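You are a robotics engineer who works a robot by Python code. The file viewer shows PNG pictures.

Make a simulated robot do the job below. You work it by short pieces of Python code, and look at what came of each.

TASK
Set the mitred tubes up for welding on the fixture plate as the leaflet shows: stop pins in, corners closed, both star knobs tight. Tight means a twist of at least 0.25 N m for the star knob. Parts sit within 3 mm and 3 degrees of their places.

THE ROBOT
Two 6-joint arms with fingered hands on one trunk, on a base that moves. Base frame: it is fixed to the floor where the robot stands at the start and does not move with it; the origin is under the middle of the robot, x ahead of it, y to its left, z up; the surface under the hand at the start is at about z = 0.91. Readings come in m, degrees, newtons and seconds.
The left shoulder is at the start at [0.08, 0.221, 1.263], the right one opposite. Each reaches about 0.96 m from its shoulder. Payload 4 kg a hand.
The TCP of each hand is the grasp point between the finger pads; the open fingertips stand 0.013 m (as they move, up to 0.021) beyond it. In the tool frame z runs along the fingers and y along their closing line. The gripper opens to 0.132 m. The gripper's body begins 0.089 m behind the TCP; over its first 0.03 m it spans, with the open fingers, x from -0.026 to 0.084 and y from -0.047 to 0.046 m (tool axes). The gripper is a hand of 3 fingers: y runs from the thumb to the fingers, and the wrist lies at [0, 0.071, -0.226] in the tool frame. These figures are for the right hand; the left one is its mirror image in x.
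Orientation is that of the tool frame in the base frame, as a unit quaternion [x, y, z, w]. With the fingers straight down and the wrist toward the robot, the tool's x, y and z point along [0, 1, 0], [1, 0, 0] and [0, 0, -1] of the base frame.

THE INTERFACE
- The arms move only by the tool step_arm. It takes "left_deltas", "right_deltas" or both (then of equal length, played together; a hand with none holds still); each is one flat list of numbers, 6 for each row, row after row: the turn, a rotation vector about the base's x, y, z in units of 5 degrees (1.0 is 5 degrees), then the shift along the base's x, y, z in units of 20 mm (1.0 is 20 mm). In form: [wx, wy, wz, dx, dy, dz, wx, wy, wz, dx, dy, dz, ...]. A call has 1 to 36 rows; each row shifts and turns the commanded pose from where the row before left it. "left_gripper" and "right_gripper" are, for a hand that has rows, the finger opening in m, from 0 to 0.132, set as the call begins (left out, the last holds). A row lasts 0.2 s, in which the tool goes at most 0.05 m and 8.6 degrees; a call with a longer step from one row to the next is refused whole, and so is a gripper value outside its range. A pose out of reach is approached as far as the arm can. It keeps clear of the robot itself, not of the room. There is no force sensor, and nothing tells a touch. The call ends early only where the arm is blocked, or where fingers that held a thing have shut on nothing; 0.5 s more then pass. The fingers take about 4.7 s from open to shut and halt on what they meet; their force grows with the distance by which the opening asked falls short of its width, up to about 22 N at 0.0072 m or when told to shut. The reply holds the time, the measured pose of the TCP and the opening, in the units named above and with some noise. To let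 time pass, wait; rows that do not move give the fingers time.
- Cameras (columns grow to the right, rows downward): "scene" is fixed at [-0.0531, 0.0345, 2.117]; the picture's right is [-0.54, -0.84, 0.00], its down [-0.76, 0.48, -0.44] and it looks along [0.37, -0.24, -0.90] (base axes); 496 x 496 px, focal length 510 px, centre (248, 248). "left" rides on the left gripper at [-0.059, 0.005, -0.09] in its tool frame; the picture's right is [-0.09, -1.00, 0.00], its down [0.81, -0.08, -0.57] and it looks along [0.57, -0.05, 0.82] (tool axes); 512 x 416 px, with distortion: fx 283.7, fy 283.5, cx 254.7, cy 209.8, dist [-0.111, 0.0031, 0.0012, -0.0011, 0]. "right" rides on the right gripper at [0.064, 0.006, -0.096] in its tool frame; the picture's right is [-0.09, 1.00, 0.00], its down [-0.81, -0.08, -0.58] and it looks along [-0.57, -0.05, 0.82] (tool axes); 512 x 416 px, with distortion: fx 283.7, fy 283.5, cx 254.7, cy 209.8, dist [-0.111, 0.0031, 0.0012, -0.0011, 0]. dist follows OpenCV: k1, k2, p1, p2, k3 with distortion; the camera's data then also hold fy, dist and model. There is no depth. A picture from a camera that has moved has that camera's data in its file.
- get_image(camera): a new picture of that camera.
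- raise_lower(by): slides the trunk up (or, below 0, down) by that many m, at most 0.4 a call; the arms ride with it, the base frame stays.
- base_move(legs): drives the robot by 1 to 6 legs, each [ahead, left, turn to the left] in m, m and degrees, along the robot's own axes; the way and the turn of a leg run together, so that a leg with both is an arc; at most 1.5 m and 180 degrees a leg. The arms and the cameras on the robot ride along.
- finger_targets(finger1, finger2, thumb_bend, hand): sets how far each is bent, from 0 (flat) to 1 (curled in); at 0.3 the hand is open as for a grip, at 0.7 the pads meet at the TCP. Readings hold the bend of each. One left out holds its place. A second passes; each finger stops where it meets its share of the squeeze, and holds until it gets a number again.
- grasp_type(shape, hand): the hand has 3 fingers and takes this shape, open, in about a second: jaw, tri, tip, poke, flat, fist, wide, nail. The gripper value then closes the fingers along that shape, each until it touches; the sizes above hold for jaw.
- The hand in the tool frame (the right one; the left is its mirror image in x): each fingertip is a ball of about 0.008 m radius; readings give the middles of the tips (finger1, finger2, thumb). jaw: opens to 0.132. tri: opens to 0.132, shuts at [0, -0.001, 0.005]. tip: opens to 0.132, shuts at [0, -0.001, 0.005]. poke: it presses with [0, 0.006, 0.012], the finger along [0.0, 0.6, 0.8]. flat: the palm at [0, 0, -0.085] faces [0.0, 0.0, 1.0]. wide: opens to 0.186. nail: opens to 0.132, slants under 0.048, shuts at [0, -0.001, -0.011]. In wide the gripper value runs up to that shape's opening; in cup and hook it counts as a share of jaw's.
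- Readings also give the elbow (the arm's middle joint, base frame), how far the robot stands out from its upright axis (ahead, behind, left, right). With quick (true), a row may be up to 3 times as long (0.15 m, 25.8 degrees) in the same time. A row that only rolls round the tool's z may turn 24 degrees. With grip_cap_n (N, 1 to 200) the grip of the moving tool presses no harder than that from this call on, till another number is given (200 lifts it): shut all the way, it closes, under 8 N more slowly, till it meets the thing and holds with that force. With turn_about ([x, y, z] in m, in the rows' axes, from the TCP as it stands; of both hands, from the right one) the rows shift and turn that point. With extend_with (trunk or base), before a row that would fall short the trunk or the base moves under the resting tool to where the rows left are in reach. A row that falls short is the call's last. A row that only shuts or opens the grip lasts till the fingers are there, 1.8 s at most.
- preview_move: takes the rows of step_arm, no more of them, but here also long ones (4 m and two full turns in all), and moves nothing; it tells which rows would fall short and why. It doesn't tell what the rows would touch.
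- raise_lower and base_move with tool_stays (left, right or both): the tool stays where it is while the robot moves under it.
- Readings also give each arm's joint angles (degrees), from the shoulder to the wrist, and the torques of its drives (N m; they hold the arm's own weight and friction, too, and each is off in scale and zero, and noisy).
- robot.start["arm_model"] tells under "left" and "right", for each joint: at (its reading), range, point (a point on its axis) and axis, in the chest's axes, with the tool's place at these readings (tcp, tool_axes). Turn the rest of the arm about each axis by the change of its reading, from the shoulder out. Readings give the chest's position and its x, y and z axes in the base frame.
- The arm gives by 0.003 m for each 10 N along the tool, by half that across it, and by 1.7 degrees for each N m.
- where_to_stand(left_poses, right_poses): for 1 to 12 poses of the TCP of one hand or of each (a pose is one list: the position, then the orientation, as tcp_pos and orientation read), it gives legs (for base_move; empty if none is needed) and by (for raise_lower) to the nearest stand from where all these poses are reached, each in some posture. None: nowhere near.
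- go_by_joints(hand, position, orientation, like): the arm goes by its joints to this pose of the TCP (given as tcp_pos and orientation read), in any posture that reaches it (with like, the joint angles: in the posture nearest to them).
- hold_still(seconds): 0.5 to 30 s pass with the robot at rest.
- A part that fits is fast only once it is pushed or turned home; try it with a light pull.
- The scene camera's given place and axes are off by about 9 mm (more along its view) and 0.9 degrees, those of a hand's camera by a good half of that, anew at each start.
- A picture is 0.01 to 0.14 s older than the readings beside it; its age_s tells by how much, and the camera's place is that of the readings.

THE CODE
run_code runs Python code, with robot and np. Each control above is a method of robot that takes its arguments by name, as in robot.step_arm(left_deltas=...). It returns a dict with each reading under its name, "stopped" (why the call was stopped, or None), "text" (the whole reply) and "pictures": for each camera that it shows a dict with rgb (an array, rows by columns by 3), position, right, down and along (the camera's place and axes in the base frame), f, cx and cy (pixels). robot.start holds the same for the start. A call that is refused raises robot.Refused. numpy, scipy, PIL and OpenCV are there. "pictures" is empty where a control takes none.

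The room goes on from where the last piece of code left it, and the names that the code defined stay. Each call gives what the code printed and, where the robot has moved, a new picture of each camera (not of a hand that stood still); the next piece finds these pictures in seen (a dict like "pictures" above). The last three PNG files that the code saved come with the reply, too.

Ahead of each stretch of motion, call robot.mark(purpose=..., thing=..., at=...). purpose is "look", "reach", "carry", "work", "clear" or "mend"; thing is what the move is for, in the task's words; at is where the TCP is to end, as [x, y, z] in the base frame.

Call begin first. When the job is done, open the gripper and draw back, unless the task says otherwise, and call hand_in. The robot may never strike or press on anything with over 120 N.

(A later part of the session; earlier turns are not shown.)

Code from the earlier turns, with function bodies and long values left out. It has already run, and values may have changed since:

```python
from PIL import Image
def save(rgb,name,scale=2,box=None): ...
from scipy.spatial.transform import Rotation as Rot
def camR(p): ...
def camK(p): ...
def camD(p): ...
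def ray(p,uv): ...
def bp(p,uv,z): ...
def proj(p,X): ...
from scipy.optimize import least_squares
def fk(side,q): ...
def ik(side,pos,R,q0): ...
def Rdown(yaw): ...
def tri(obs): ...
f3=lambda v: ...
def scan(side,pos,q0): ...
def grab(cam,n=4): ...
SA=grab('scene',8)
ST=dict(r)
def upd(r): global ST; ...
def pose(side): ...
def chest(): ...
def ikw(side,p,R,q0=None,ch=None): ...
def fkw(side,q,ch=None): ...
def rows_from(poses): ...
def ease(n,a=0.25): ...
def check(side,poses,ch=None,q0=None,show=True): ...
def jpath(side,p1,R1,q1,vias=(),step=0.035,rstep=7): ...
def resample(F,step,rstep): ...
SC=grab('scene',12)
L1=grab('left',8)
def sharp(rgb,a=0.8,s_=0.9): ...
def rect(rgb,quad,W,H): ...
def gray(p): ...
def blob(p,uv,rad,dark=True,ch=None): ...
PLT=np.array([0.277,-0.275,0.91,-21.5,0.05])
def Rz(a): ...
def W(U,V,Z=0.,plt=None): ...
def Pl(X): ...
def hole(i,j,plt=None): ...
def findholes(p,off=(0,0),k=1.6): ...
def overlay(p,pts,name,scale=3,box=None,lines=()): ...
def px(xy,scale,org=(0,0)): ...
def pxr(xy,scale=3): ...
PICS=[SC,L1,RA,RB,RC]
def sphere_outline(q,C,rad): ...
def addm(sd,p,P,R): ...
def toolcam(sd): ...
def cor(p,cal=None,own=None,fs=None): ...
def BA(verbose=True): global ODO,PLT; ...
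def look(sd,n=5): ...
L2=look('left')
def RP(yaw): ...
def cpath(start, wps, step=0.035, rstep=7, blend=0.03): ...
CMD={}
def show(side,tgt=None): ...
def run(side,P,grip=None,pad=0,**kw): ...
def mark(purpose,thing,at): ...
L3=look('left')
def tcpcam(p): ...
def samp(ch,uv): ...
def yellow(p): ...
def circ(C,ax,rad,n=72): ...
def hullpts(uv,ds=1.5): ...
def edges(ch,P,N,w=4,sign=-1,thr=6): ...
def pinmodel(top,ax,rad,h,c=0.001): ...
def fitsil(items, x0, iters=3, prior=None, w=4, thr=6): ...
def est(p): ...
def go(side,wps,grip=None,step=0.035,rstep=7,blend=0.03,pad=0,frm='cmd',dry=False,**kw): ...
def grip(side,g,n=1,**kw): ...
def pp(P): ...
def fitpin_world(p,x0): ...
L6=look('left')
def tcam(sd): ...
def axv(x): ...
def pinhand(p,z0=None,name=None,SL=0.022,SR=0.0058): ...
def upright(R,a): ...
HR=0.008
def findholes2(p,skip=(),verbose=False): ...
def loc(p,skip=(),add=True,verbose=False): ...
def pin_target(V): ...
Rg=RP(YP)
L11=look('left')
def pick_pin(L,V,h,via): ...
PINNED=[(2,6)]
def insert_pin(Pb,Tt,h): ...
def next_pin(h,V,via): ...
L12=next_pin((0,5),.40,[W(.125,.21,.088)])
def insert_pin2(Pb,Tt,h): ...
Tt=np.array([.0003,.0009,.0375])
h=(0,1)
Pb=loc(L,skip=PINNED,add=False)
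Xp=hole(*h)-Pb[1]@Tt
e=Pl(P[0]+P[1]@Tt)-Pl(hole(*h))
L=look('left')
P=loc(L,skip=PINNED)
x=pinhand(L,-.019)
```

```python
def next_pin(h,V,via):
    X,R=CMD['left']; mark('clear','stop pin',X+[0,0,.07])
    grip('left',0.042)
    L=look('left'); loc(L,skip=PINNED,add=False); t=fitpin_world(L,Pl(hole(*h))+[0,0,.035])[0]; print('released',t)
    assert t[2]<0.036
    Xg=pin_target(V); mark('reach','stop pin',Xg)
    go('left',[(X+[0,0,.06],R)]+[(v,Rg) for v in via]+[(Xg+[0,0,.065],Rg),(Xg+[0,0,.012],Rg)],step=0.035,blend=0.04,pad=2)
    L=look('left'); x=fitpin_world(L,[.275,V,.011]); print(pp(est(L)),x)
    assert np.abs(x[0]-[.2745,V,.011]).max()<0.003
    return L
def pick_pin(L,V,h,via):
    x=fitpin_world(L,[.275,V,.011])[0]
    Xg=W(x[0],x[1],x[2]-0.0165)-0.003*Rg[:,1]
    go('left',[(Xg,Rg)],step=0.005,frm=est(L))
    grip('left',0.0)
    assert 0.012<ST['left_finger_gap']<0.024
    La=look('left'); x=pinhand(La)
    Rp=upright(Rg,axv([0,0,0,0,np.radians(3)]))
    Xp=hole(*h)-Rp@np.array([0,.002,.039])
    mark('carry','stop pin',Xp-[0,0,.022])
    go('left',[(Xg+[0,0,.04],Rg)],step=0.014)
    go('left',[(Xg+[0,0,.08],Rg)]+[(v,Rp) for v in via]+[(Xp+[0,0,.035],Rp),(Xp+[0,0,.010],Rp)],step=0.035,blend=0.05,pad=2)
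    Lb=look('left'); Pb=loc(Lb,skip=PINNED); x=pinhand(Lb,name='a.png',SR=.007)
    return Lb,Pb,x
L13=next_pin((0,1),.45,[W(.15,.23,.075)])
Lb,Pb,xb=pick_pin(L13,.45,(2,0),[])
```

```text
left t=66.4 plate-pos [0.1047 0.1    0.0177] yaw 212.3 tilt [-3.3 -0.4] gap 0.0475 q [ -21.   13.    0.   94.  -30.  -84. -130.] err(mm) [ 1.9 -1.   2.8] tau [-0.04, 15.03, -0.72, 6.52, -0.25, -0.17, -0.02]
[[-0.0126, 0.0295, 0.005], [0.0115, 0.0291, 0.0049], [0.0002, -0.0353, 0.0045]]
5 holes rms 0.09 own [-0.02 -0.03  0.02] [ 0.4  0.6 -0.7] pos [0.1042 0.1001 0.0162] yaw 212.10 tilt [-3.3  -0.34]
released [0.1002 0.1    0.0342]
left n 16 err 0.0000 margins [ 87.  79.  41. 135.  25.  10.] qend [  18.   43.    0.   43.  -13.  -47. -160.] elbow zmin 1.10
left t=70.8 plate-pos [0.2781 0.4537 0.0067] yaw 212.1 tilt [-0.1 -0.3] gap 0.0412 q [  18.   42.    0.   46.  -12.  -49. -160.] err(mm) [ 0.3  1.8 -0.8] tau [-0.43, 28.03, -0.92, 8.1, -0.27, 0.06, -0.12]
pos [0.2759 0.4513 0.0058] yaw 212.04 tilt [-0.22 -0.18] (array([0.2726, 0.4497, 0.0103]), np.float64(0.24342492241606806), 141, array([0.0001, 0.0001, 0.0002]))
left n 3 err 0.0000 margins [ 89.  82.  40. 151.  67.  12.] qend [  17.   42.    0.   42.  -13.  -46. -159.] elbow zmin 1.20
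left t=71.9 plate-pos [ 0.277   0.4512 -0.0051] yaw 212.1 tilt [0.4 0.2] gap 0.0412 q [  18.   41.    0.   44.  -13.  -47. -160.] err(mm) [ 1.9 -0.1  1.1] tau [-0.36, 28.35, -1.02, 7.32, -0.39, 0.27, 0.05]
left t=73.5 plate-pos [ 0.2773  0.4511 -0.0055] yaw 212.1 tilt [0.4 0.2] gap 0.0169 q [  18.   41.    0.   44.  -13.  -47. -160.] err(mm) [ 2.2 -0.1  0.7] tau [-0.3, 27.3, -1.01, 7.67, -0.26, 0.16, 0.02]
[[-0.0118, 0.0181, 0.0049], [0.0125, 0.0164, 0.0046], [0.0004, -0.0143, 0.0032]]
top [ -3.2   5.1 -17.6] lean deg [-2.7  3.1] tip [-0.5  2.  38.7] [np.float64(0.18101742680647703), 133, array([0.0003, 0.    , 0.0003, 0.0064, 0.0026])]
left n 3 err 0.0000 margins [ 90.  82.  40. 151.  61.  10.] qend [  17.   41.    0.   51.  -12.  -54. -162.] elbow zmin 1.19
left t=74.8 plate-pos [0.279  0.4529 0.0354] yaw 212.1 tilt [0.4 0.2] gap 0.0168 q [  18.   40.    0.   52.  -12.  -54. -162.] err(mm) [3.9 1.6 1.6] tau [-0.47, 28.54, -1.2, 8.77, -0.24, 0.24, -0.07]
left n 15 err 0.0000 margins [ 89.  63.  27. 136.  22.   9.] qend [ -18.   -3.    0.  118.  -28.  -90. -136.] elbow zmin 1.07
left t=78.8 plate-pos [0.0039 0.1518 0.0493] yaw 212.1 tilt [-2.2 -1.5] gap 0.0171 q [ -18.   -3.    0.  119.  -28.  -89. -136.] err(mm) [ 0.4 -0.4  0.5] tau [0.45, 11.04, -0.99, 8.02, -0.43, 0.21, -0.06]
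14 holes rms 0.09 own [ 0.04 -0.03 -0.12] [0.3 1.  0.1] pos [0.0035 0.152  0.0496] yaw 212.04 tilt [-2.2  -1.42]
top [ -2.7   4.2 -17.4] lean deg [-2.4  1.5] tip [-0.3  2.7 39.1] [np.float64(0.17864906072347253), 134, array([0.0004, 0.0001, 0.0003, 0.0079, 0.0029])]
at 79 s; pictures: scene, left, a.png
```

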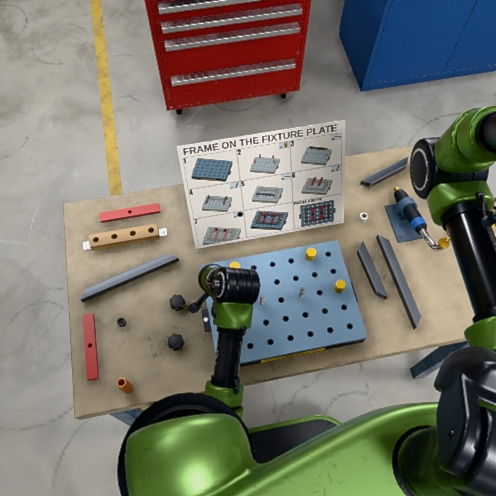

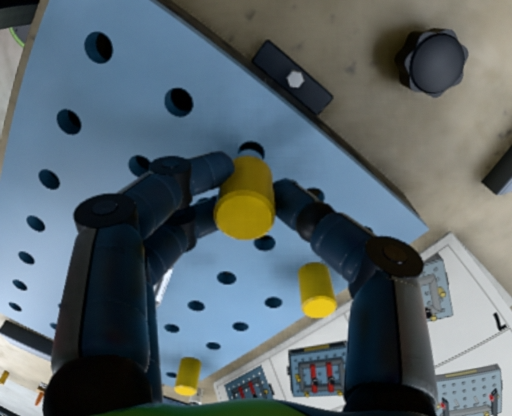

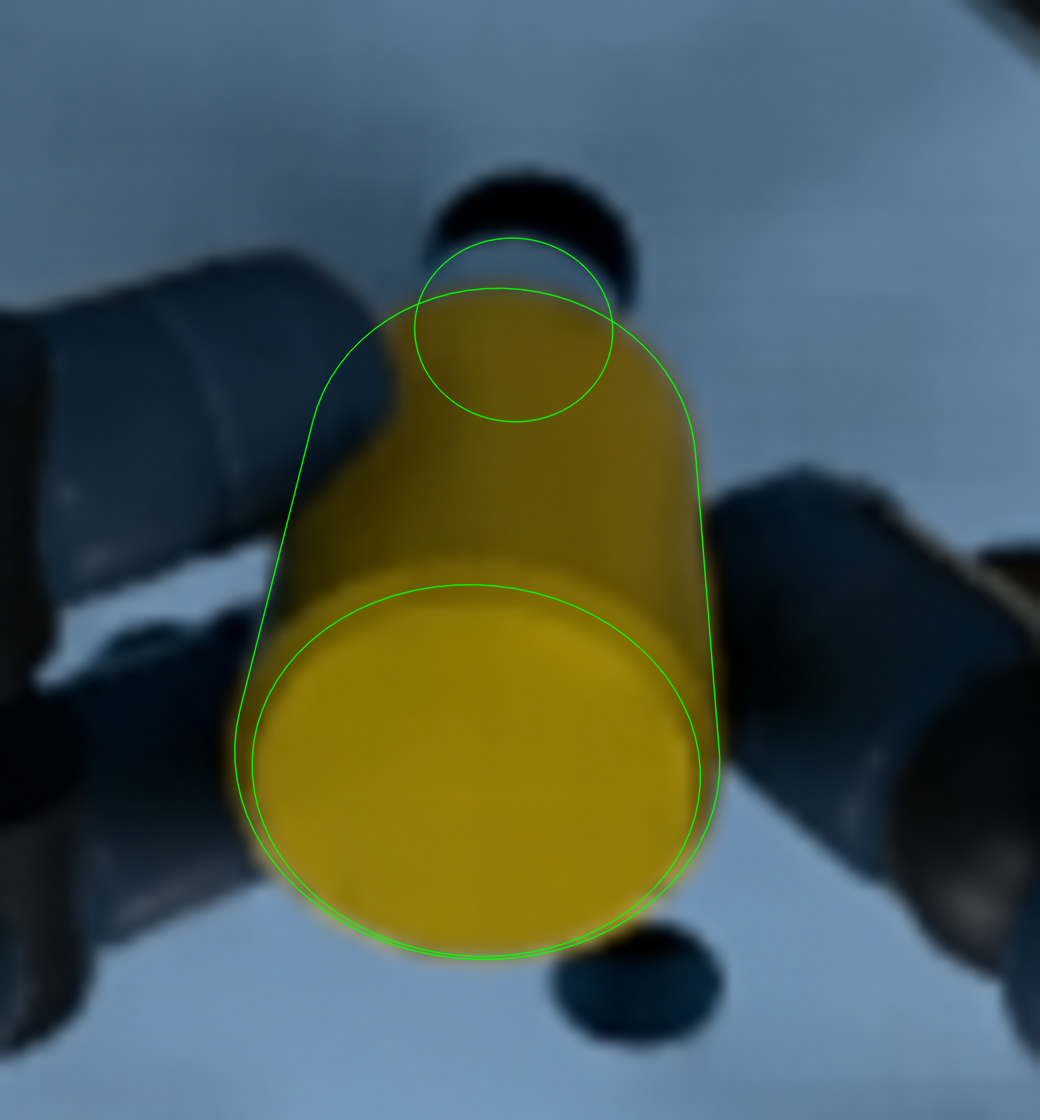

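```python
Pc,top=insert_pin(Pb,np.array([-.0005,.0029,.040]),(2,0)); PINNED.append((2,0))
```

```text
tip now [-0.0008  0.1499  0.0098]
left n 8 err 0.0000 margins [ 89.  62.  29. 136.  26.  36.] qend [ -18.   -4.    0.  113.  -28.  -84. -133.] elbow zmin 1.08
left t=80.7 plate-pos [0.0052 0.1513 0.0176] yaw 212.1 tilt [-2.2 -1.5] gap 0.0174 q [ -18.   -4.    0.  114.  -28.  -85. -133.] err(mm) [ 1.  -0.8  0.8] tau [1.25, 10.13, -0.59, 7.01, -0.8, 0.55, 0.1]
11 holes rms 0.08 own [ 0.07 -0.05 -0.1 ] [ 1.5  0.1 -0.8] pos [0.0047 0.152  0.0176] yaw 212.04 tilt [-2.32 -1.48]
top [ -2.6   4.3 -17.8] lean deg [-2.2  1.5] tip [-0.5  2.8 38.6] [np.float64(0.20661946139262), 135, array([0.0003, 0.0001, 0.0003, 0.0079, 0.0033])]
top [0.0003 0.1524 0.0356]
at 81 s; pictures: scene, left
```

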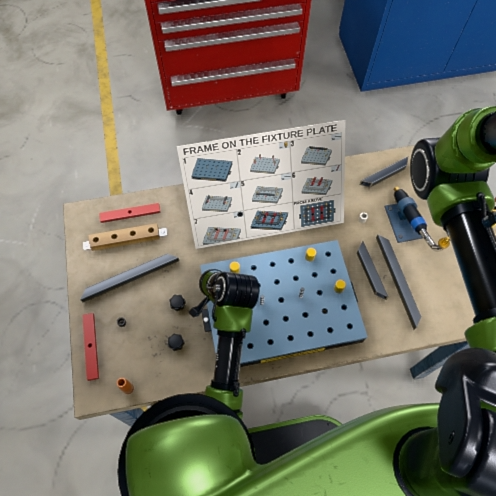

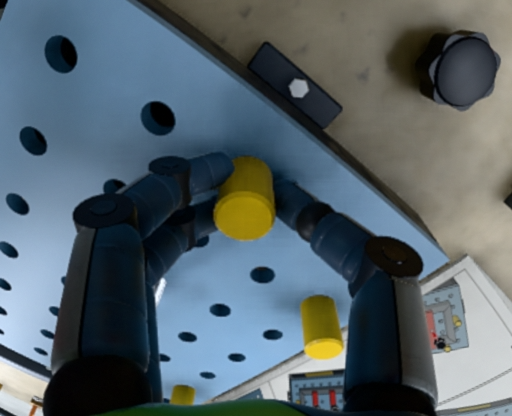

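```python
import time; t0=time.time(); BA(False); print(time.time()-t0)
def tubeV(x,Lo,w=0.025,h=0.025):
    # x: U,V of the tube's middle, heading of outer normal, Z of underside (plate frame)
    n=np.array([np.cos(np.radians(x[2])),np.sin(np.radians(x[2]))]); t=np.array([-n[1],n[0]]); c=np.array(x[:2])
    b=[c+n*w/2+t*Lo/2,c+n*w/2-t*Lo/2,c-n*w/2-t*(Lo/2-w),c-n*w/2+t*(Lo/2-w)]
    X=np.array([[*p,z] for z in(x[3],x[3]+h) for p in b]); return PLT[:3]+X@Rz(PLT[3]).T
ED=[(0,1),(1,2),(2,3),(3,0),(4,5),(5,6),(6,7),(7,4),(0,4),(1,5),(2,6),(3,7)]
FC=[(0,1,2,3),(4,5,6,7),(0,1,5,4),(1,2,6,5),(2,3,7,6),(3,0,4,7)]
def seg(a,b,n=30): return a+np.linspace(0,1,n)[:,None]*(b-a)
def visedges(q,Vx):
    c=Vx.mean(0); vis=[]
    for f in FC:
        n=np.cross(Vx[f[1]]-Vx[f[0]],Vx[f[2]]-Vx[f[1]]); n*=np.sign(n@(Vx[f[0]]-c)); vis.append(n@(q['position']-Vx[f[0]])>0)
    return [(e,sum(v for f,v in zip(FC,vis) if e[0] in f and e[1] in f)) for e in ED]
def wire(q,Vx): return [proj(q,seg(Vx[a],Vx[b])) for (a,b),k in visedges(q,Vx) if k>0]
def fitbox(items,x0,ws=(5,3,2),prior=None,thr=4,inner=False):
    x=np.array(x0,float)
    for w in ws:
        obs=[]
        for item in items:
            q,fn=item[:2]; Vx=fn(x); A=[];B=[];T=[]
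            for (a,b),k in visedges(q,Vx):
                if k==1 or (inner and k==2):
                    uv=proj(q,seg(Vx[a],Vx[b],200)); ins=(uv[:,0]>3)&(uv[:,1]>3)&(uv[:,0]<q['rgb'].shape[1]-4)&(uv[:,1]<q['rgb'].shape[0]-4)
                    if ins.sum()<5: continue
                    tt=np.linspace(0,1,200)[ins]; ln=np.linalg.norm(uv[ins][-1]-uv[ins][0]); n=int(min(ln/1.2,45))
                    if n<4: continue
                    m=(tt[-1]-tt[0])*1.5/ln
                    for t in np.linspace(tt[0]+m,tt[-1]-m,n): A.append(a);B.append(b);T.append(t)
            A,B,T=np.array(A),np.array(B),np.array(T)[:,None]
            X=Vx[A]*(1-T)+Vx[B]*T; P=proj(q,X); D=proj(q,X+1e-3*(Vx[B]-Vx[A]))-P; D/=np.linalg.norm(D,axis=1,keepdims=True); N=np.c_[D[:,1],-D[:,0]]
            E,ok=edges(np.asarray(q['rgb'],float),P,N,w,thr=thr)
            if 'mask' in q: ok&=samp(q['mask'].astype(float),P)<0.5
            obs.append((A[ok],B[ok],T[ok],E[ok],N[ok]))
        def res(x):
            o=[]
            for item,(A,B,T,E,N) in zip(items,obs):
                Vx=item[1](x); o.append(((proj(item[0],Vx[A]*(1-T)+Vx[B]*T)-E)*N).sum(1))
            if prior: o.append(prior(x))
            return np.concatenate(o)
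        r=least_squares(res,x,loss='cauchy',f_scale=0.25*w,x_scale='jac'); x=r.x
    return x,round(float(np.median(np.abs(r.fun))),2),len(r.fun),np.sqrt(np.diag(np.linalg.pinv(r.jac.T@r.jac)))*0.4
SA['cam']='scene'; SA['own']=SC['own']
fn=lambda x:tubeV(x[:4],*x[4:])
xL1,*o=fitbox([(cor(p),fn) for p in(SA,L1,L2,L3,L6,L11,L12,L13)],[.16,.376,193.2,-.05,.276,.025,.025],ws=(8,5,3,2)); print(xL1,o)
ims=[overlay(p,[],None,2,lines=wire(cor(p),fn(xL1))) for p in(L2,L13)]
Image.fromarray(np.concatenate(ims,1)).save('a.png')
def tube_guess(a,b,side):
    A=Pl(bp(cor(SC),a,PLT[2]-.025))[:2];B=Pl(bp(cor(SC),b,PLT[2]-.025))[:2]; t=(B-A)/np.linalg.norm(B-A); n=side*np.array([-t[1],t[0]])
    c=(A+B)/2-n*.0125; return [c[0],c[1],np.degrees(np.arctan2(n[1],n[0])),np.linalg.norm(B-A)]
o6=(190,220)
G={'L2':tube_guess(px((1350,640),6,o6),px((1127,92),6,o6),1),'S2':tube_guess(px((1185,457),6,o6),px((1037,128),6,o6),-1),'S1':tube_guess(px((1082,545),3),px((1224,472),3),1)}
TB={}
for k,g in G.items():
    f=lambda x:tubeV([*x[:3],xL1[3]],x[3],*xL1[5:]); TB[k],*o=fitbox([(cor(SC),f)],g,ws=(3,2,2)); print(k,np.array(g),TB[k],o)
overlay(SC,[],'b.png',6,(340,140,450,340),lines=sum([wire(cor(SC),f(x)) for x in TB.values()],[]));
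```

```text
PLT [  0.2634  -0.2698   0.9098 -21.605    0.05  ] sd [0.0004 0.0006 0.0009 0.0652] odo [-0.0006  0.0011 -0.0869] fs [-0.0033  0.0009 -0.0034]
scene [-0.36  0.4   0.25] [-5.5  4.4 -6.2] sd [0.16 0.15 0.13] [2.3 2.7 5.8]
left [0.01 0.3  0.08] [ -0.8   1.4 -20.8] sd [0.07 0.06 0.07] [0.4 0.4 1. ]
right [-0.09  0.19 -0.02] [0.7 0.9 7.3] sd [0.17 0.25 0.24] [1.  0.7 1.2]
rms [0.12, 0.46, 0.05, 0.07, 0.04, 0.35, 0.34, 0.05, 0.07, 0.07, 0.08, 0.05, 0.08, 0.05, 0.06, 0.06, 0.08, 0.08, 1.27, 1.46, 1.23]
own last [ 0.02  0.03 -0.07] [ 0.6  0.  -1.1]
0.7567873001098633
[  0.1566   0.3738 195.0246  -0.0487   0.2701   0.0219   0.0243] [0.41, 941, array([0.0001, 0.0004, 0.0238, 0.0002, 0.0009, 0.0001, 0.0002])]
L2 [ 0.0063 -0.3236 92.7286  0.2658] [ 0.0062 -0.3246 93.0407  0.2694] [0.09, 108, array([0.0005, 0.0001, 0.1021, 0.0009])]
S2 [  0.0454  -0.2547 -84.436    0.1653] [  0.0461  -0.2573 -84.4032   0.1694] [0.15, 100, array([0.0005, 0.0002, 0.1975, 0.0009])]
S1 [ 0.3296 -0.3947 18.5577  0.171 ] [ 0.3342 -0.3965 18.4859  0.1692] [0.16, 98, array([0.0003, 0.0005, 0.2178, 0.001 ])]
at 81 s; pictures: b.png
```

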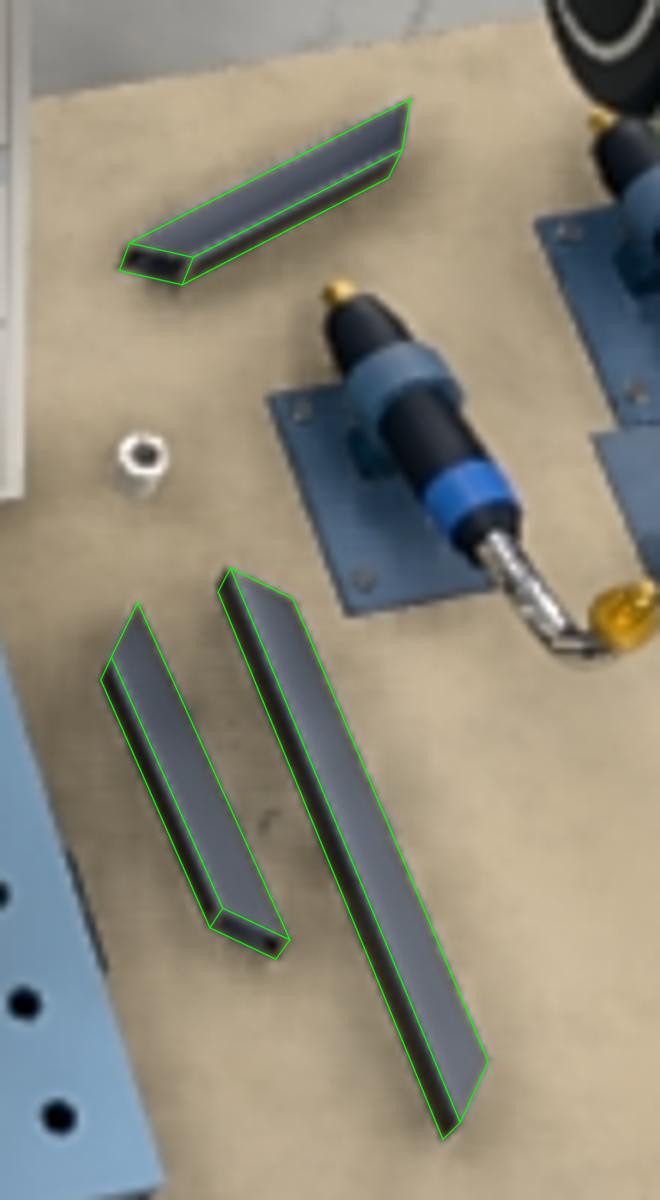

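```python
ims=[]
for p in (L3,L11,L12,L13,L2,Lb):
    c=proj(cor(p),fn(xL1)[4]); print(c); c=np.clip(c,[45,60],[467,386]).astype(int)
    pp_=dict(p); pp_['rgb']=255*(p['rgb']/255)**0.7
    ims.append(overlay(pp_,[],None,5,(c[0]-35,c[1]-80,c[0]+65,c[1]+20),lines=wire(cor(p),fn(xL1))))
Image.fromarray(np.concatenate([np.concatenate(ims[:3],1),np.concatenate(ims[3:],1)],0)).save('c.png')
def chz(z): c,A=chest(); return np.array([c[0],c[1],z]),A
for z in(1.45,1.47,1.5):
  for Z in(-.03,0.03,.08):
    print(z,Z,*ikw('left',W(.1566,.3738,Z),RP(15),[15,40,0,40,0,-100,0],chz(z)))
T=tcam('left')
def onx(uv,x): d=ray(T,uv)[0]; return T['position']+d*(x-T['position'][0])/d[0]
print('finger joints at gap 17',onx((172,163),-.021),onx((103,206),-.023),'thumb',onx((395,252),-.012))
print('at gap 50',onx((135,163),-.021),onx((72,212),-.023),'thumb',onx((428,266),-.012))
```

```text
[ 94.6741 127.2663]
[ 29.709  216.4686]
[ 15.0392 249.428 ]
[ 13.1281 289.7596]
[219.0641 213.449 ]
[500.1959 195.3295]
1.45 -0.03 [  15.4891   46.7165    0.       29.7848   -0.1239 -116.6034   -0.2315] 1.0953452954852984e-05
1.45 0.03 [  15.4921   42.2936    0.       48.3095   -0.1478 -130.7053   -0.2747] 4.716611737227159e-06
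1.45 0.08 [  15.4947   42.0188    0.       57.1445   -0.1736 -139.2659   -0.3118] 1.117140368961273e-15
1.47 -0.03 [  15.4881   53.7455    0.       12.1232   -0.115  -105.8608   -0.2069] 0.003395626445204414
1.47 0.03 [  15.4911   43.0159    0.       43.6284   -0.1393 -126.7464   -0.2609] 1.3624394479691693e-05
1.47 0.08 [  15.4937   41.9183    0.       53.9948   -0.1624 -136.0158   -0.2963] 4.079219866531555e-16
1.5 -0.03 [  15.4867   51.6256    0.       12.1227   -0.1127 -102.4943   -0.1999] 0.042100704887787756
1.5 0.03 [  15.4896   45.3182    0.       34.2055   -0.1276 -119.6259   -0.2394] 9.61834107198384e-06
1.5 0.08 [  15.4921   42.2936    0.       48.3096   -0.1479 -130.7053   -0.2748] 4.968731548790196e-06
finger joints at gap 17 [-0.021   0.0328 -0.0116] [-0.023   0.0443 -0.0445] thumb [-0.012  -0.0447 -0.0431]
at gap 50 [-0.021   0.0461 -0.0137] [-0.023   0.0514 -0.0483] thumb [-0.012  -0.0538 -0.0489]
at 81 s; pictures: c.png
```

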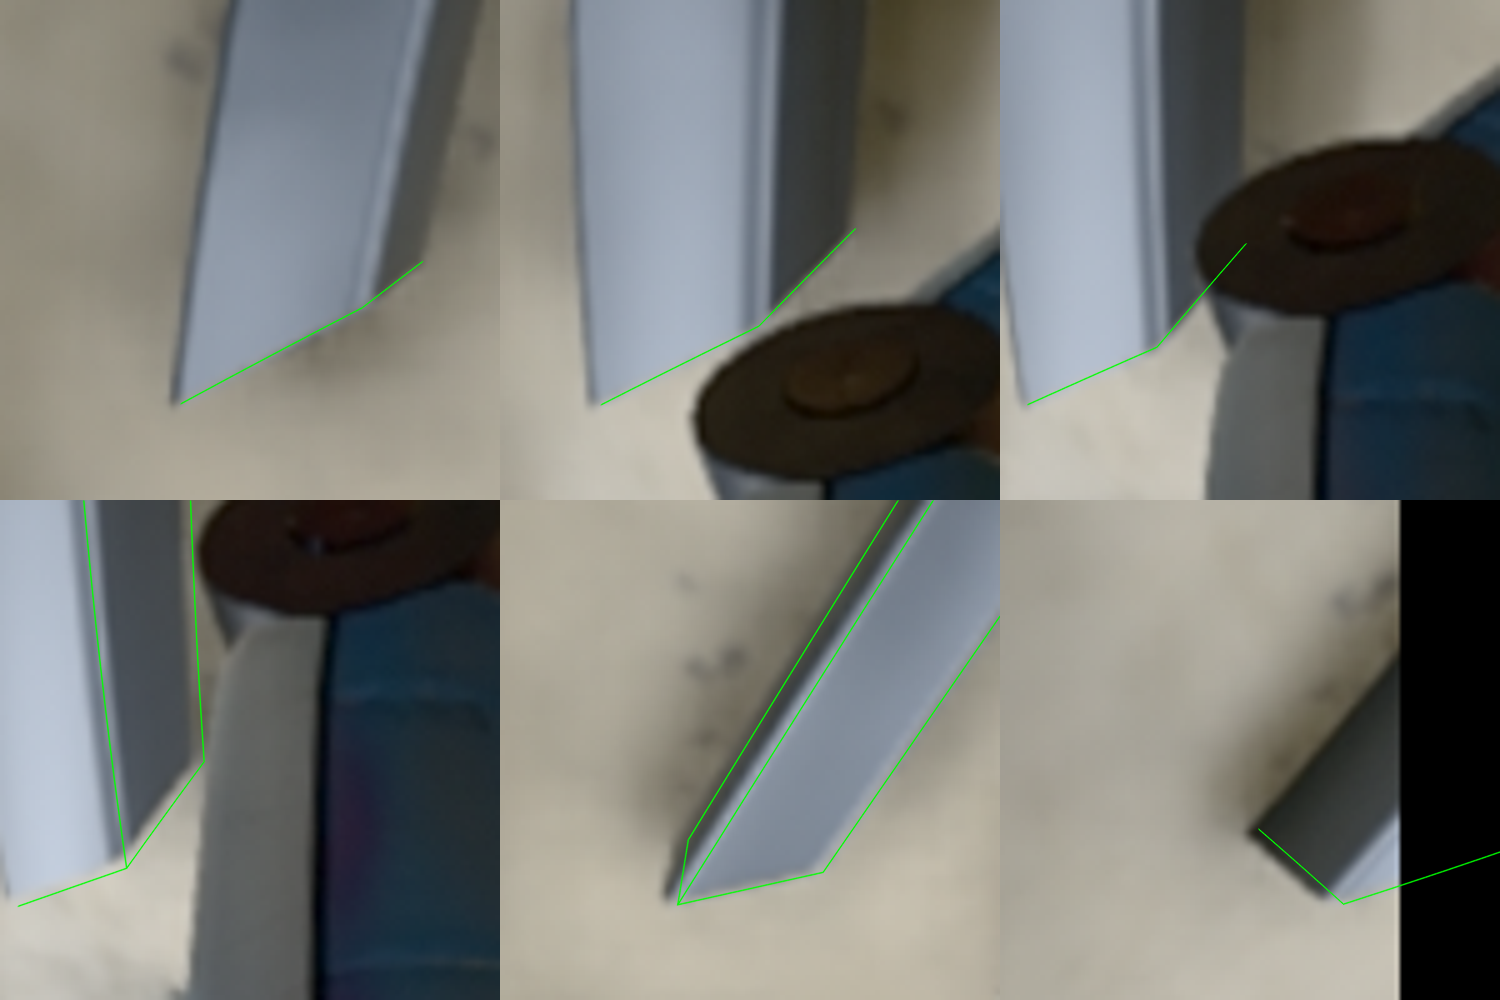

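```python
def RT(yaw,ty=0.,tx=0.):
    # tool down at plate yaw; z leans toward tool +y by ty, toward tool +x by tx (deg)
    return RP(yaw)@Rot.from_rotvec(np.radians([-ty,tx,0])).as_matrix()
X,R=CMD['left']; mark('clear','stop pin',X+[0,0,.05])
grip('left',0.042)
L=look('left'); Pn=loc(L,skip=PINNED,add=False); t=fitpin_world(L,[0,.15,.035])[0]; print('released',t)
for z in(1.45,1.47,1.48,1.49):
  for Z,ty in((-.031,4),(-.01,10),(0.015,18),(.05,25),(.09,30)):
    print(z,Z,ty,*ikw('left',W(.1566,.3738,Z),RT(15,ty),[15,40,0,40,0,-100,0],chz(z)))
```

```text
left t=82.1 plate-pos [0.0082 0.1532 0.0165] yaw 212.0 tilt [-2.  -1.4] gap 0.0427 q [ -18.   -4.    0.  114.  -28.  -84. -133.] err(mm) [3.4 1.  0.1] tau [-0.22, 9.74, -0.94, 7.51, -0.41, 0.07, 0.02]
[[-0.0115, 0.0299, 0.005], [0.0121, 0.0286, 0.0054], [0.0, -0.0312, 0.0042]]
10 holes rms 0.07 own [-0.03  0.04 -0.03] [0.1 0.7 0.4] pos [0.0058 0.1526 0.0161] yaw 212.02 tilt [-2.1 -1.4]
released [0.     0.1509 0.0346]
1.45 -0.031 4 [  15.3602   40.0112    0.       42.9612   -0.0276 -119.0399   -0.0906] 8.15843973306311e-16
1.45 -0.01 10 [  15.3648   33.2554    0.       59.0696   -0.021  -122.3921   -0.0946] 1.1073607965744323e-05
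1.45 0.015 18 [  15.3714   27.1108    0.       73.6679   -0.0092 -122.8464   -0.096 ] 4.710277376051325e-16
1.45 0.05 25 [  15.3783   23.2111    0.       85.3415    0.0027 -123.6204   -0.0963] 4.996003610813204e-16
1.45 0.09 30 [  15.3844   21.7153    0.       93.9469    0.0125 -125.73     -0.0959] 2.3551386880256624e-16
1.47 -0.031 4 [  15.3593   41.8026    0.       36.222    -0.0262 -114.092    -0.0873] 1.6653345369377348e-16
1.47 -0.01 10 [  15.3639   33.6893    0.       54.9846   -0.0197 -118.7411   -0.0918] 6.866350197783356e-16
1.47 0.015 18 [  15.3703   26.9337    0.       70.6153   -0.0086 -119.6167   -0.0943] 4.996003610813204e-16
1.47 0.05 25 [  15.3772   22.615     0.       82.8672    0.0027 -120.55     -0.0954] 4.996003610813204e-16
1.47 0.09 30 [  15.3833   20.7693    0.       91.8889    0.0122 -122.726    -0.0955] 3.3306690738754696e-16
1.48 -0.031 4 [  15.3588   43.1753    0.       31.8867   -0.0255 -111.1292   -0.0855] 5.64450723820468e-06
1.48 -0.01 10 [  15.3634   34.0294    0.       52.7196   -0.0193 -116.8165   -0.0907] 3.7238012298709097e-16
1.48 0.015 18 [  15.3698   26.9196    0.       68.9725   -0.0084 -117.9598   -0.0934] 3.3306690738754696e-16
1.48 0.05 25 [  15.3766   22.378     0.       81.5455    0.0028 -118.9912   -0.0949] 8.15843973306311e-16
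1.48 0.09 30 [  15.3827   20.3525    0.       90.7875    0.012  -121.2078   -0.0953] 4.996003610813204e-16
1.49 -0.031 4 [  15.3583   45.225     0.       26.1557   -0.0248 -107.4484   -0.0834] 3.7238012298709097e-16
1.49 -0.01 10 [  15.3629   34.4673    0.       50.2736   -0.0187 -114.8085   -0.0894] 1.6653345369377348e-16
1.49 0.015 18 [  15.3693   26.9587    0.       67.2444   -0.0081 -116.2709   -0.0926] 6.004449063730082e-16
1.49 0.05 25 [  15.3761   22.183     0.       80.1645    0.0028 -117.4153   -0.0944] 4.996003610813204e-16
1.49 0.09 30 [  15.3821   19.9739    0.       89.6366    0.0118 -119.6783   -0.0951] 4.079219866531555e-16
at 82 s; pictures: scene, left
```

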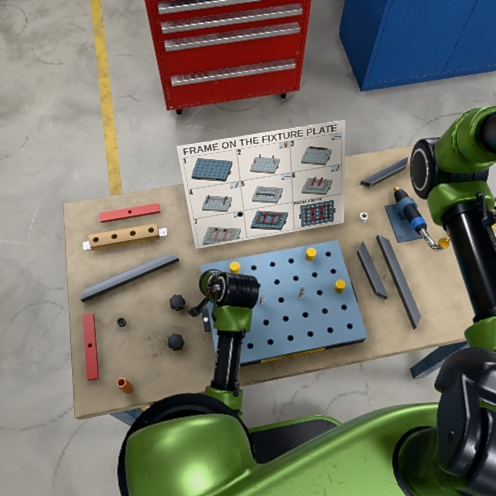

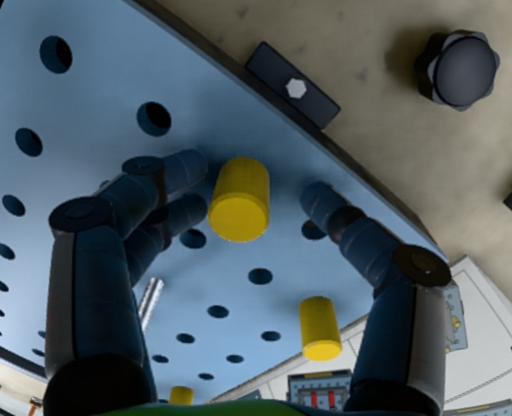

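```python
def trunk(by,**kw):
    z0=ST['chest position'][2]; r=upd(robot.raise_lower(by=by,**kw)); 
    for sd in list(CMD):
        if kw.get('tool_stays') not in(sd,'both'): CMD[sd]=(CMD[sd][0]+[0,0,by],CMD[sd][1])
        show(sd,CMD[sd][0])
    print('chest',z0,ST['chest position'],ST['trunk travel left (down, up)']); return r
Xt=W(.1566,.3738,-.031); Rt=RT(15,3.5)
mark('reach','long tube',Xt)
trunk(0.11)
Xh=Xt+[0,0,.08]
q1,e=ikw('left',Xh,Rt,[15,40,0,40,0,-100,0]); print(q1,e)
PL=jpath('left',Xh,Rt,q1,rstep=7.5); ok=check('left',PL); print(np.array([Pl(p) for p,_ in PL])[::3])
print(robot.preview_move(left_deltas=rows_from(PL))['text'])
```

```text
left t=84.2 plate-pos [0.0061 0.1521 0.1256] yaw 212.0 tilt [-2.  -1.4] gap 0.0424 q [ -18.   -4.    0.  114.  -28.  -84. -133.] err(mm) [ 1.3 -0.2 -0.8] tau [-0.59, 10.06, -1.27, 7.88, -0.44, -0.02, -0.08]
chest 1.4524 [-0.152, -0.0957, 1.5632] [-0.815, 0.025]
[  15.5235   44.2056    0.       29.305    -0.1271 -110.0604   -0.2546] 3.230474276452104e-06
left n 25 err 0.0000 margins [ 89.  62.  27. 136.   5.  39.] qend [  16.   44.    0.   29.   -0. -110.   -0.] elbow zmin 1.19
[[0.0061 0.1521 0.1256]
 [0.0212 0.1465 0.1111]
 [0.0577 0.1422 0.086 ]
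 [0.1024 0.1533 0.0658]
 [0.143  0.1824 0.0519]
 [0.1721 0.2271 0.0425]
 [0.1833 0.2823 0.0384]
 [0.1738 0.3385 0.0416]
 [0.1591 0.3696 0.0478]]
every row is in reach
left fingertips at the last pose, as now bent (base frame): [[0.575, 0.005, 0.956], [0.578, 0.029, 0.956], [0.518, 0.024, 0.953]]
at 84 s; pictures: scene, right, left
```

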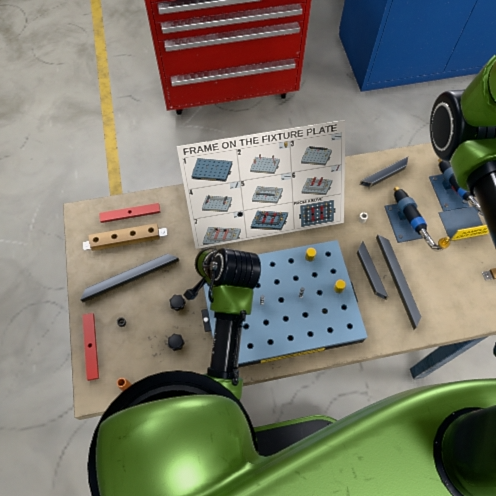

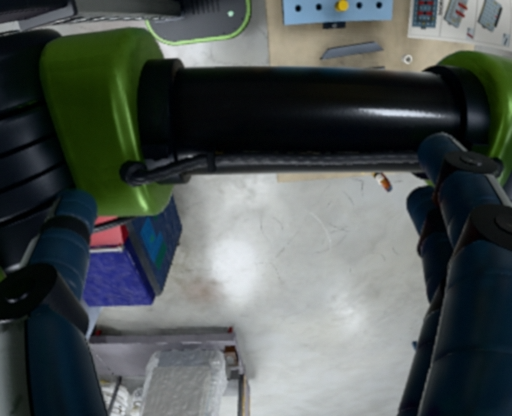

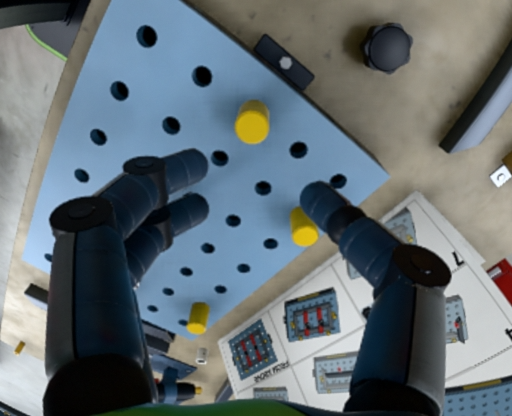

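```python
L14=look('left'); loc(L14,skip=PINNED)
q0=np.array(ST['left_joint angles']); via=q0+np.array([.78,.48,0,.48,.5,.5,.5])*(q1-q0)
PL=jpath('left',Xh,Rt,q1,[via],rstep=7.5); ok=check('left',PL); print(np.array([Pl(p) for p,_ in PL])[::3])
assert ok
r=run('left',PL,grip=0.05,pad=2); print(r['chest position'])
L15=look('left'); print(pp(est(L15)))
def tubeM(x,Lo,w=0.025,h=0.025,c=0.003):
    # rounded section, local coordinates: normal, along, up
    sec=[(sn*(w/2-c+c*np.cos(a)),h/2+sz*(h/2-c+c*np.sin(a))) for sn in(1,-1) for sz in(1,-1) for a in np.radians([0,45,90])]
    return np.array([[n,e*(Lo/2-(w/2-n)),z] for e in(1,-1) for n,z in sec])
def tubeW(x,*a,**k):
    X=tubeM(x,*a,**k)@Rz(x[2]).T+[x[0],x[1],x[3]]; return PLT[:3]+X@Rz(PLT[3]).T
from scipy.spatial import ConvexHull
def siledges(q,Vx):
    H=ConvexHull(Vx); vis=H.equations[:,:3]@q['position']+H.equations[:,3]>0; out=[]
    for i in np.where(vis)[0]:
        for k,j in enumerate(H.neighbors[i]):
            if not vis[j]: out.append((tuple(np.delete(H.simplices[i],k)),1))
    return out
_visedges=visedges
def visedges(q,Vx): return _visedges(q,Vx) if len(Vx)==8 else siledges(q,Vx)
def wire(q,Vx):
    o=[]
    for (a,b),k in visedges(q,Vx):
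        if k>0:
            uv=proj(q,seg(Vx[a],Vx[b])); uv=uv[uv[:,0]>-5e3]
            if len(uv)>1: o.append(uv)
    return o
fn=lambda x:tubeW(x[:4],*x[4:])
xL1,*o=fitbox([(cor(p),fn) for p in(SA,L1,L2,L3,L6,L11,L12,L14,L15)],[.1566,.3738,195,-.05,.275,.025,.025],ws=(4,3,2)); print(xL1,o)
overlay(L15,[],'a.png',3,lines=wire(cor(L15),fn(xL1)));
```

```text
17 holes rms 0.06 own [0.   0.15 0.05] [-0.   0.3 -0.4] pos [0.006  0.1519 0.126 ] yaw 212.00 tilt [-2.1  -1.36]
left n 26 err 0.0000 margins [ 89.  62.  27. 136.   5.  39.] qend [  16.   44.    0.   29.   -0. -110.   -0.] elbow zmin 1.19
[[0.0061 0.1521 0.1256]
 [0.0193 0.1595 0.1149]
 [0.0503 0.1804 0.0947]
 [0.0881 0.2129 0.0759]
 [0.1239 0.25   0.0608]
 [0.1545 0.2845 0.0484]
 [0.1721 0.3217 0.0402]
 [0.1721 0.3559 0.0391]
 [0.1613 0.3713 0.0455]]
left t=91.0 plate-pos [0.1572 0.3753 0.0493] yaw 14.7 tilt [3.5 0.8] gap 0.0496 q [  16.   43.    0.   33.   -0. -112.   -1.] err(mm) [0.6 1.5 0.3] tau [0.15, 25.93, -1.01, 6.91, -0.17, -0.57, -0.01]
[-0.1519, -0.094, 1.5627]
pos [0.1584 0.3747 0.0486] yaw 14.56 tilt [3.59 0.8 ]
[  0.1565   0.3741 194.6848  -0.0501   0.2743   0.0237   0.0251] [0.27, 981, array([0.0001, 0.0001, 0.0251, 0.0001, 0.0003, 0.0001, 0.0002])]
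at 91 s; pictures: scene, left, a.png
```

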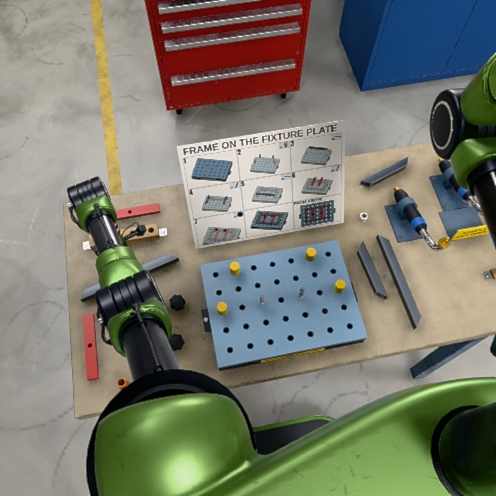

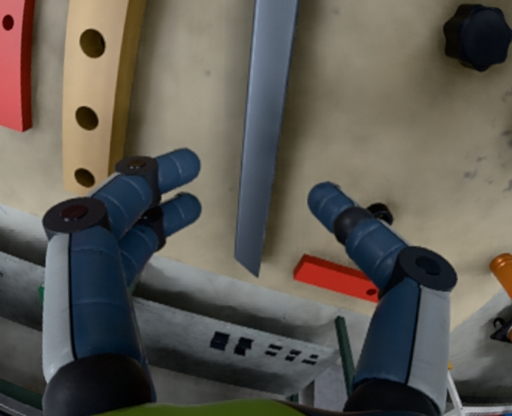

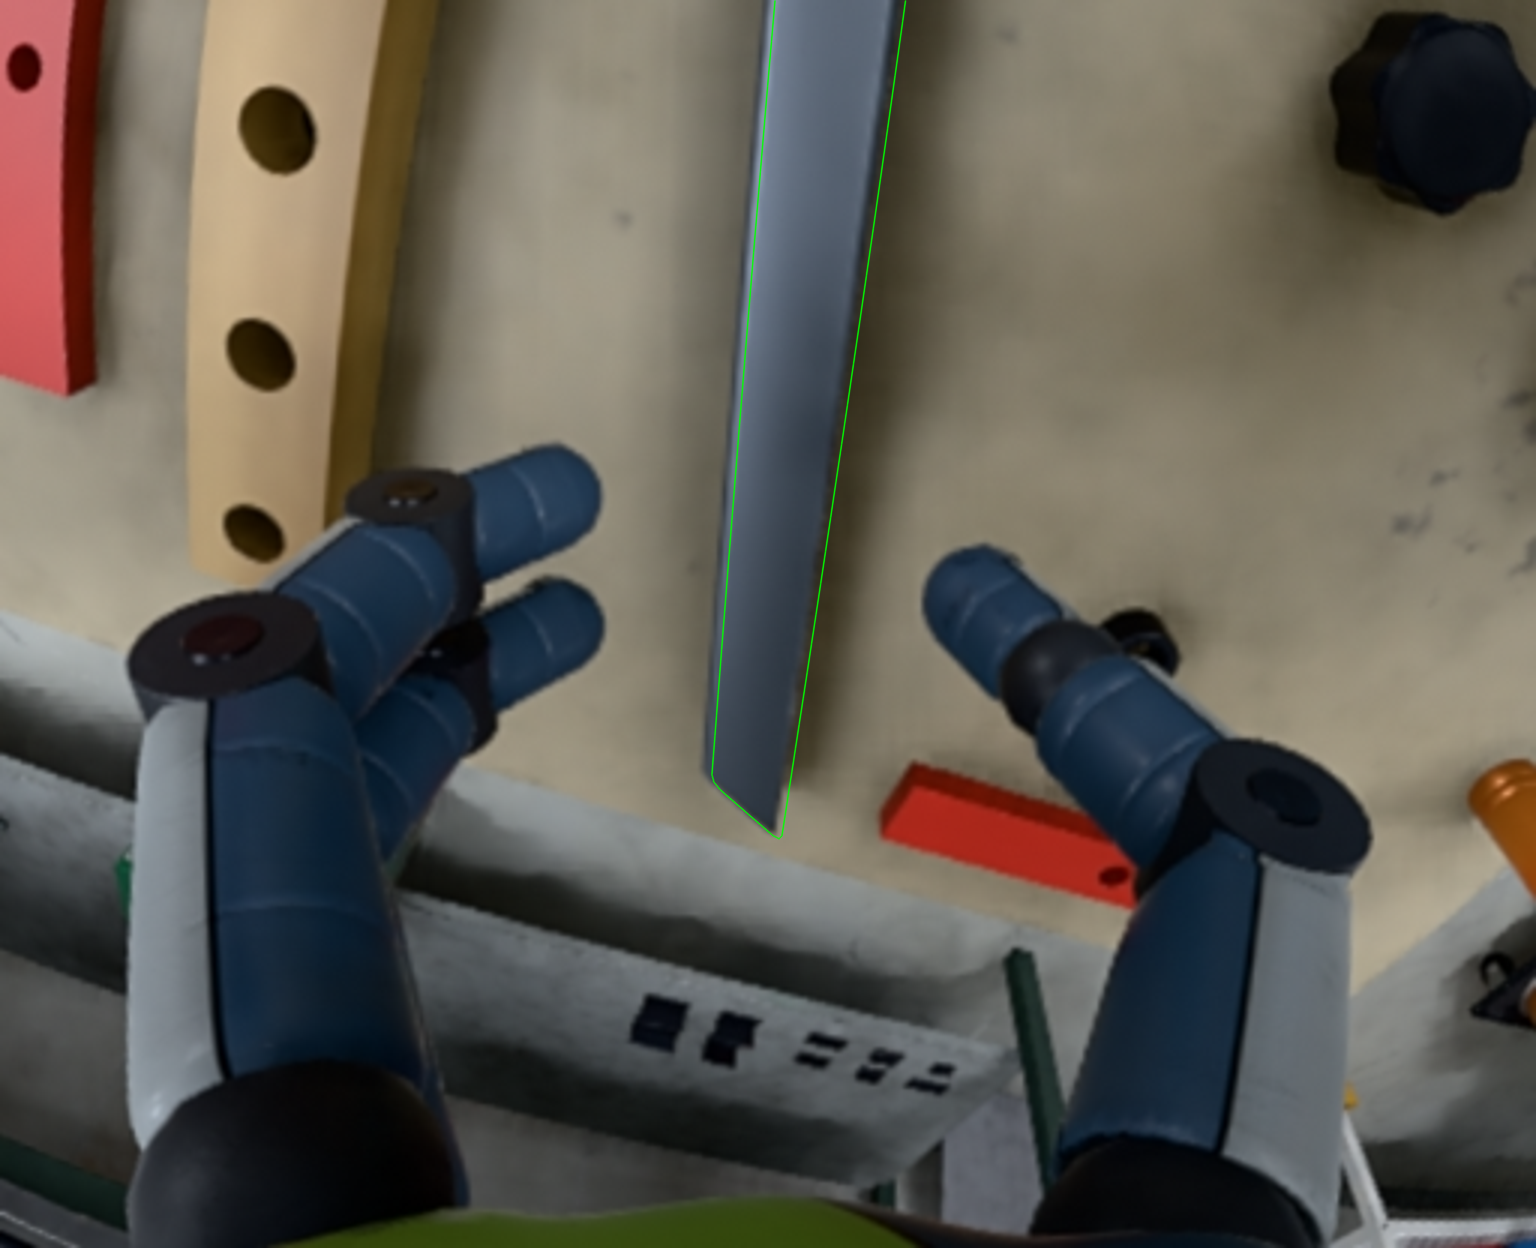

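```python
trunk(-0.08)
L16=look('left'); print(pp(est(L16)))
TW,TH,LL,LS=0.024,0.0245,0.275,0.175
f1=lambda x:tubeW([*x[:3],x[3]],LL,TW,TH)
x16,*o=fitbox([(cor(L16),f1)],xL1[:4],ws=(7,4,2),prior=lambda x:np.array([(x[3]+.05)/.0005])); print(x16,o)
assert np.abs(x16[:2]-Pl(est(L16)[0])[:2]).max()<0.005
grip('left',0.0)
L17=look('left'); print(pp(est(L17)))
```

```text
STOPPED: the arm was blocked (arm near the robot's body); the commanded pose is now the measured one
left t=92.0 plate-pos [0.1564 0.3749 0.0415] yaw 14.7 tilt [3.4 0.9] gap 0.0496 q [  16.   42.    0.   33.   -0. -112.   -1.] err(mm) [-0.2  1.1 72.5] tau [-0.11, 26.83, -1.05, 6.93, -0.07, -0.51, -0.01]
chest 1.5627 [-0.1514, -0.0944, 1.5574] [-0.81, 0.03]
pos [0.1573 0.3743 0.0412] yaw 14.71 tilt [3.44 0.74]
[  0.1555   0.3825 194.775   -0.0597] [0.22, 109, array([0.0002, 0.0009, 0.0566, 0.0008])]
Traceback (most recent call last):
  File "code36", line 7, in <module>
    assert np.abs(x16[:2]-Pl(est(L16)[0])[:2]).max()<0.005
           ^^^^^^^^^^^^^^^^^^^^^^^^^^^^^^^^^^^^^^^^^^^^^^^
AssertionError
at 92 s; pictures: scene, right, left
```

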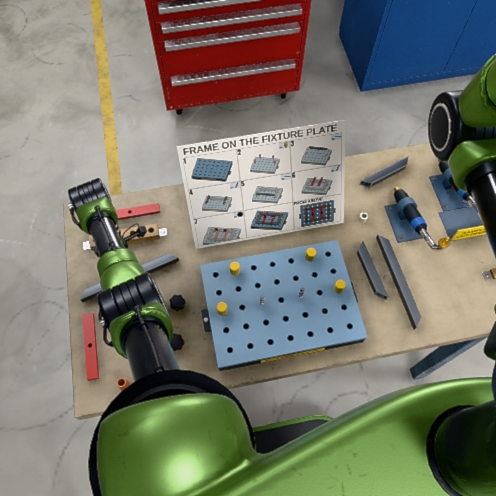

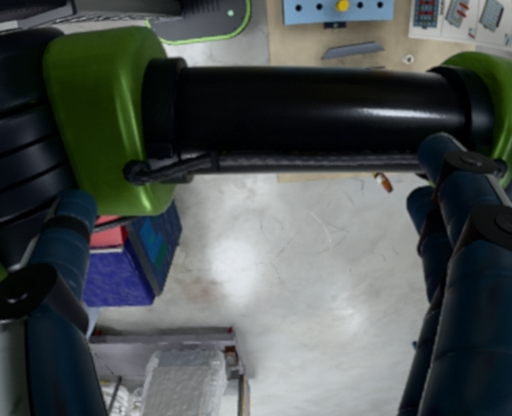

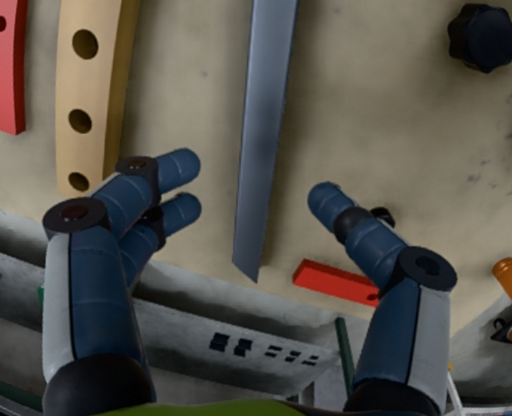

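```python
print(ST['text'])
CMD['left']=est(L16)
for d in([0,0,0,0,0,-.5],[0,0,0,0,0,-1],[0,0,0,0,0,-3.6],[0,0,0,0,0,.5]):
    print(d,robot.preview_move(left_deltas=d)['text'])
for d in([0,0,0,0,0,-.1],[0,0,0,0,0,.5],[0,0,0,0,0,-.5]):
    print(d,robot.preview_move(right_deltas=d)['text'])
```

```text
t: 92.0
left_tcp_pos: [0.5469, 0.0211, 0.9513]
left_orientation: [0.748, 0.663, 0.02, 0.023]
left_finger_gap: 0.0496
left_shape: jaw
left_bend: [0.55, 0.55, 0.55]
left_fingertips: [[-0.012, 0.0335, 0.005], [0.012, 0.0332, 0.005], [0.0005, -0.0336, 0.0037]]
left_joint angles: [15.6, 42.4, 0.0, 33.0, -0.2, -111.7, -0.7]
left_joint torques: [-0.11, 26.83, -1.05, 6.93, -0.07, -0.51, -0.01]
left_elbow: [0.2806, 0.0506, 1.3071]
right_tcp_pos: [-0.0228, -0.4069, 1.611]
right_orientation: [0.829, 0.56, -0.001, 0.0]
right_finger_gap: 0.1319
right_shape: jaw
right_bend: [0.3, 0.3, 0.3]
right_fingertips: [[0.012, 0.0745, 0.0053], [-0.0121, 0.073, 0.0049], [0.0004, -0.0753, 0.0042]]
right_joint angles: [5.3, 79.7, 0.0, 132.5, 3.6, 108.0, -2.9]
right_joint torques: [1.56, 14.61, 0.31, -3.95, 0.06, -0.67, -0.05]
right_elbow: [0.1707, -0.4996, 1.5287]
trunk travel left (down, up): [-0.81, 0.03]
robot x, y, heading: [-0.1535, -0.0943, -21.9]
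stands out: [0.727, 0.29, 0.435, 0.308]
chest position: [-0.1514, -0.0944, 1.5574]
chest axes: [[0.9279, -0.3728, -0.0033], [0.3728, 0.9279, -0.0004], [0.0032, -0.0009, 1.0]]
stopped: the arm was blocked (arm near the robot's body); the commanded pose is now the measured one
[0, 0, 0, 0, 0, -0.5] every row is in reach
left fingertips at the last pose, as now bent (base frame): [[0.579, 0.005, 0.94], [0.582, 0.028, 0.94], [0.514, 0.025, 0.936]]
[0, 0, 0, 0, 0, -1] every row is in reach
left fingertips at the last pose, as now bent (base frame): [[0.579, 0.005, 0.93], [0.582, 0.028, 0.93], [0.514, 0.025, 0.926]]
[0, 0, 0, 0, 0, -3.6] left hand would fall short: row 1 (row 1: the arm is stretched; short by 0.051 m and 0.0 degrees; the last pose is in reach with the trunk moved by -0.05 m; with extend_with the robot looks for a place from which the rows are in reach)
left fingertips at the last pose, as now bent (base frame): [[0.579, 0.005, 0.878], [0.582, 0.028, 0.878], [0.514, 0.025, 0.874]]
[0, 0, 0, 0, 0, 0.5] every row is in reach
left fingertips at the last pose, as now bent (base frame): [[0.579, 0.005, 0.96], [0.582, 0.028, 0.96], [0.514, 0.025, 0.956]]
[0, 0, 0, 0, 0, -0.1] every row is in reach
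right fingertips at the last pose, as now bent (base frame): [[0.048, -0.422, 1.605], [0.039, -0.445, 1.605], [-0.095, -0.378, 1.606]]
[0, 0, 0, 0, 0, 0.5] every row is in reach
right fingertips at the last pose, as now bent (base frame): [[0.048, -0.422, 1.617], [0.039, -0.445, 1.617], [-0.095, -0.378, 1.618]]
[0, 0, 0, 0, 0, -0.5] right hand would fall short: row 1 (row 1: the arm would meet the robot's body; short by 0.005 m and 0.0 degrees; the last pose is in reach with the trunk moved by -0.05 m; with extend_with the robot looks for a place from which the rows are in reach)
right fingertips at the last pose, as now bent (base frame): [[0.048, -0.422, 1.597], [0.039, -0.445, 1.597], [-0.095, -0.378, 1.598]]
at 92 s; pictures: scene
```

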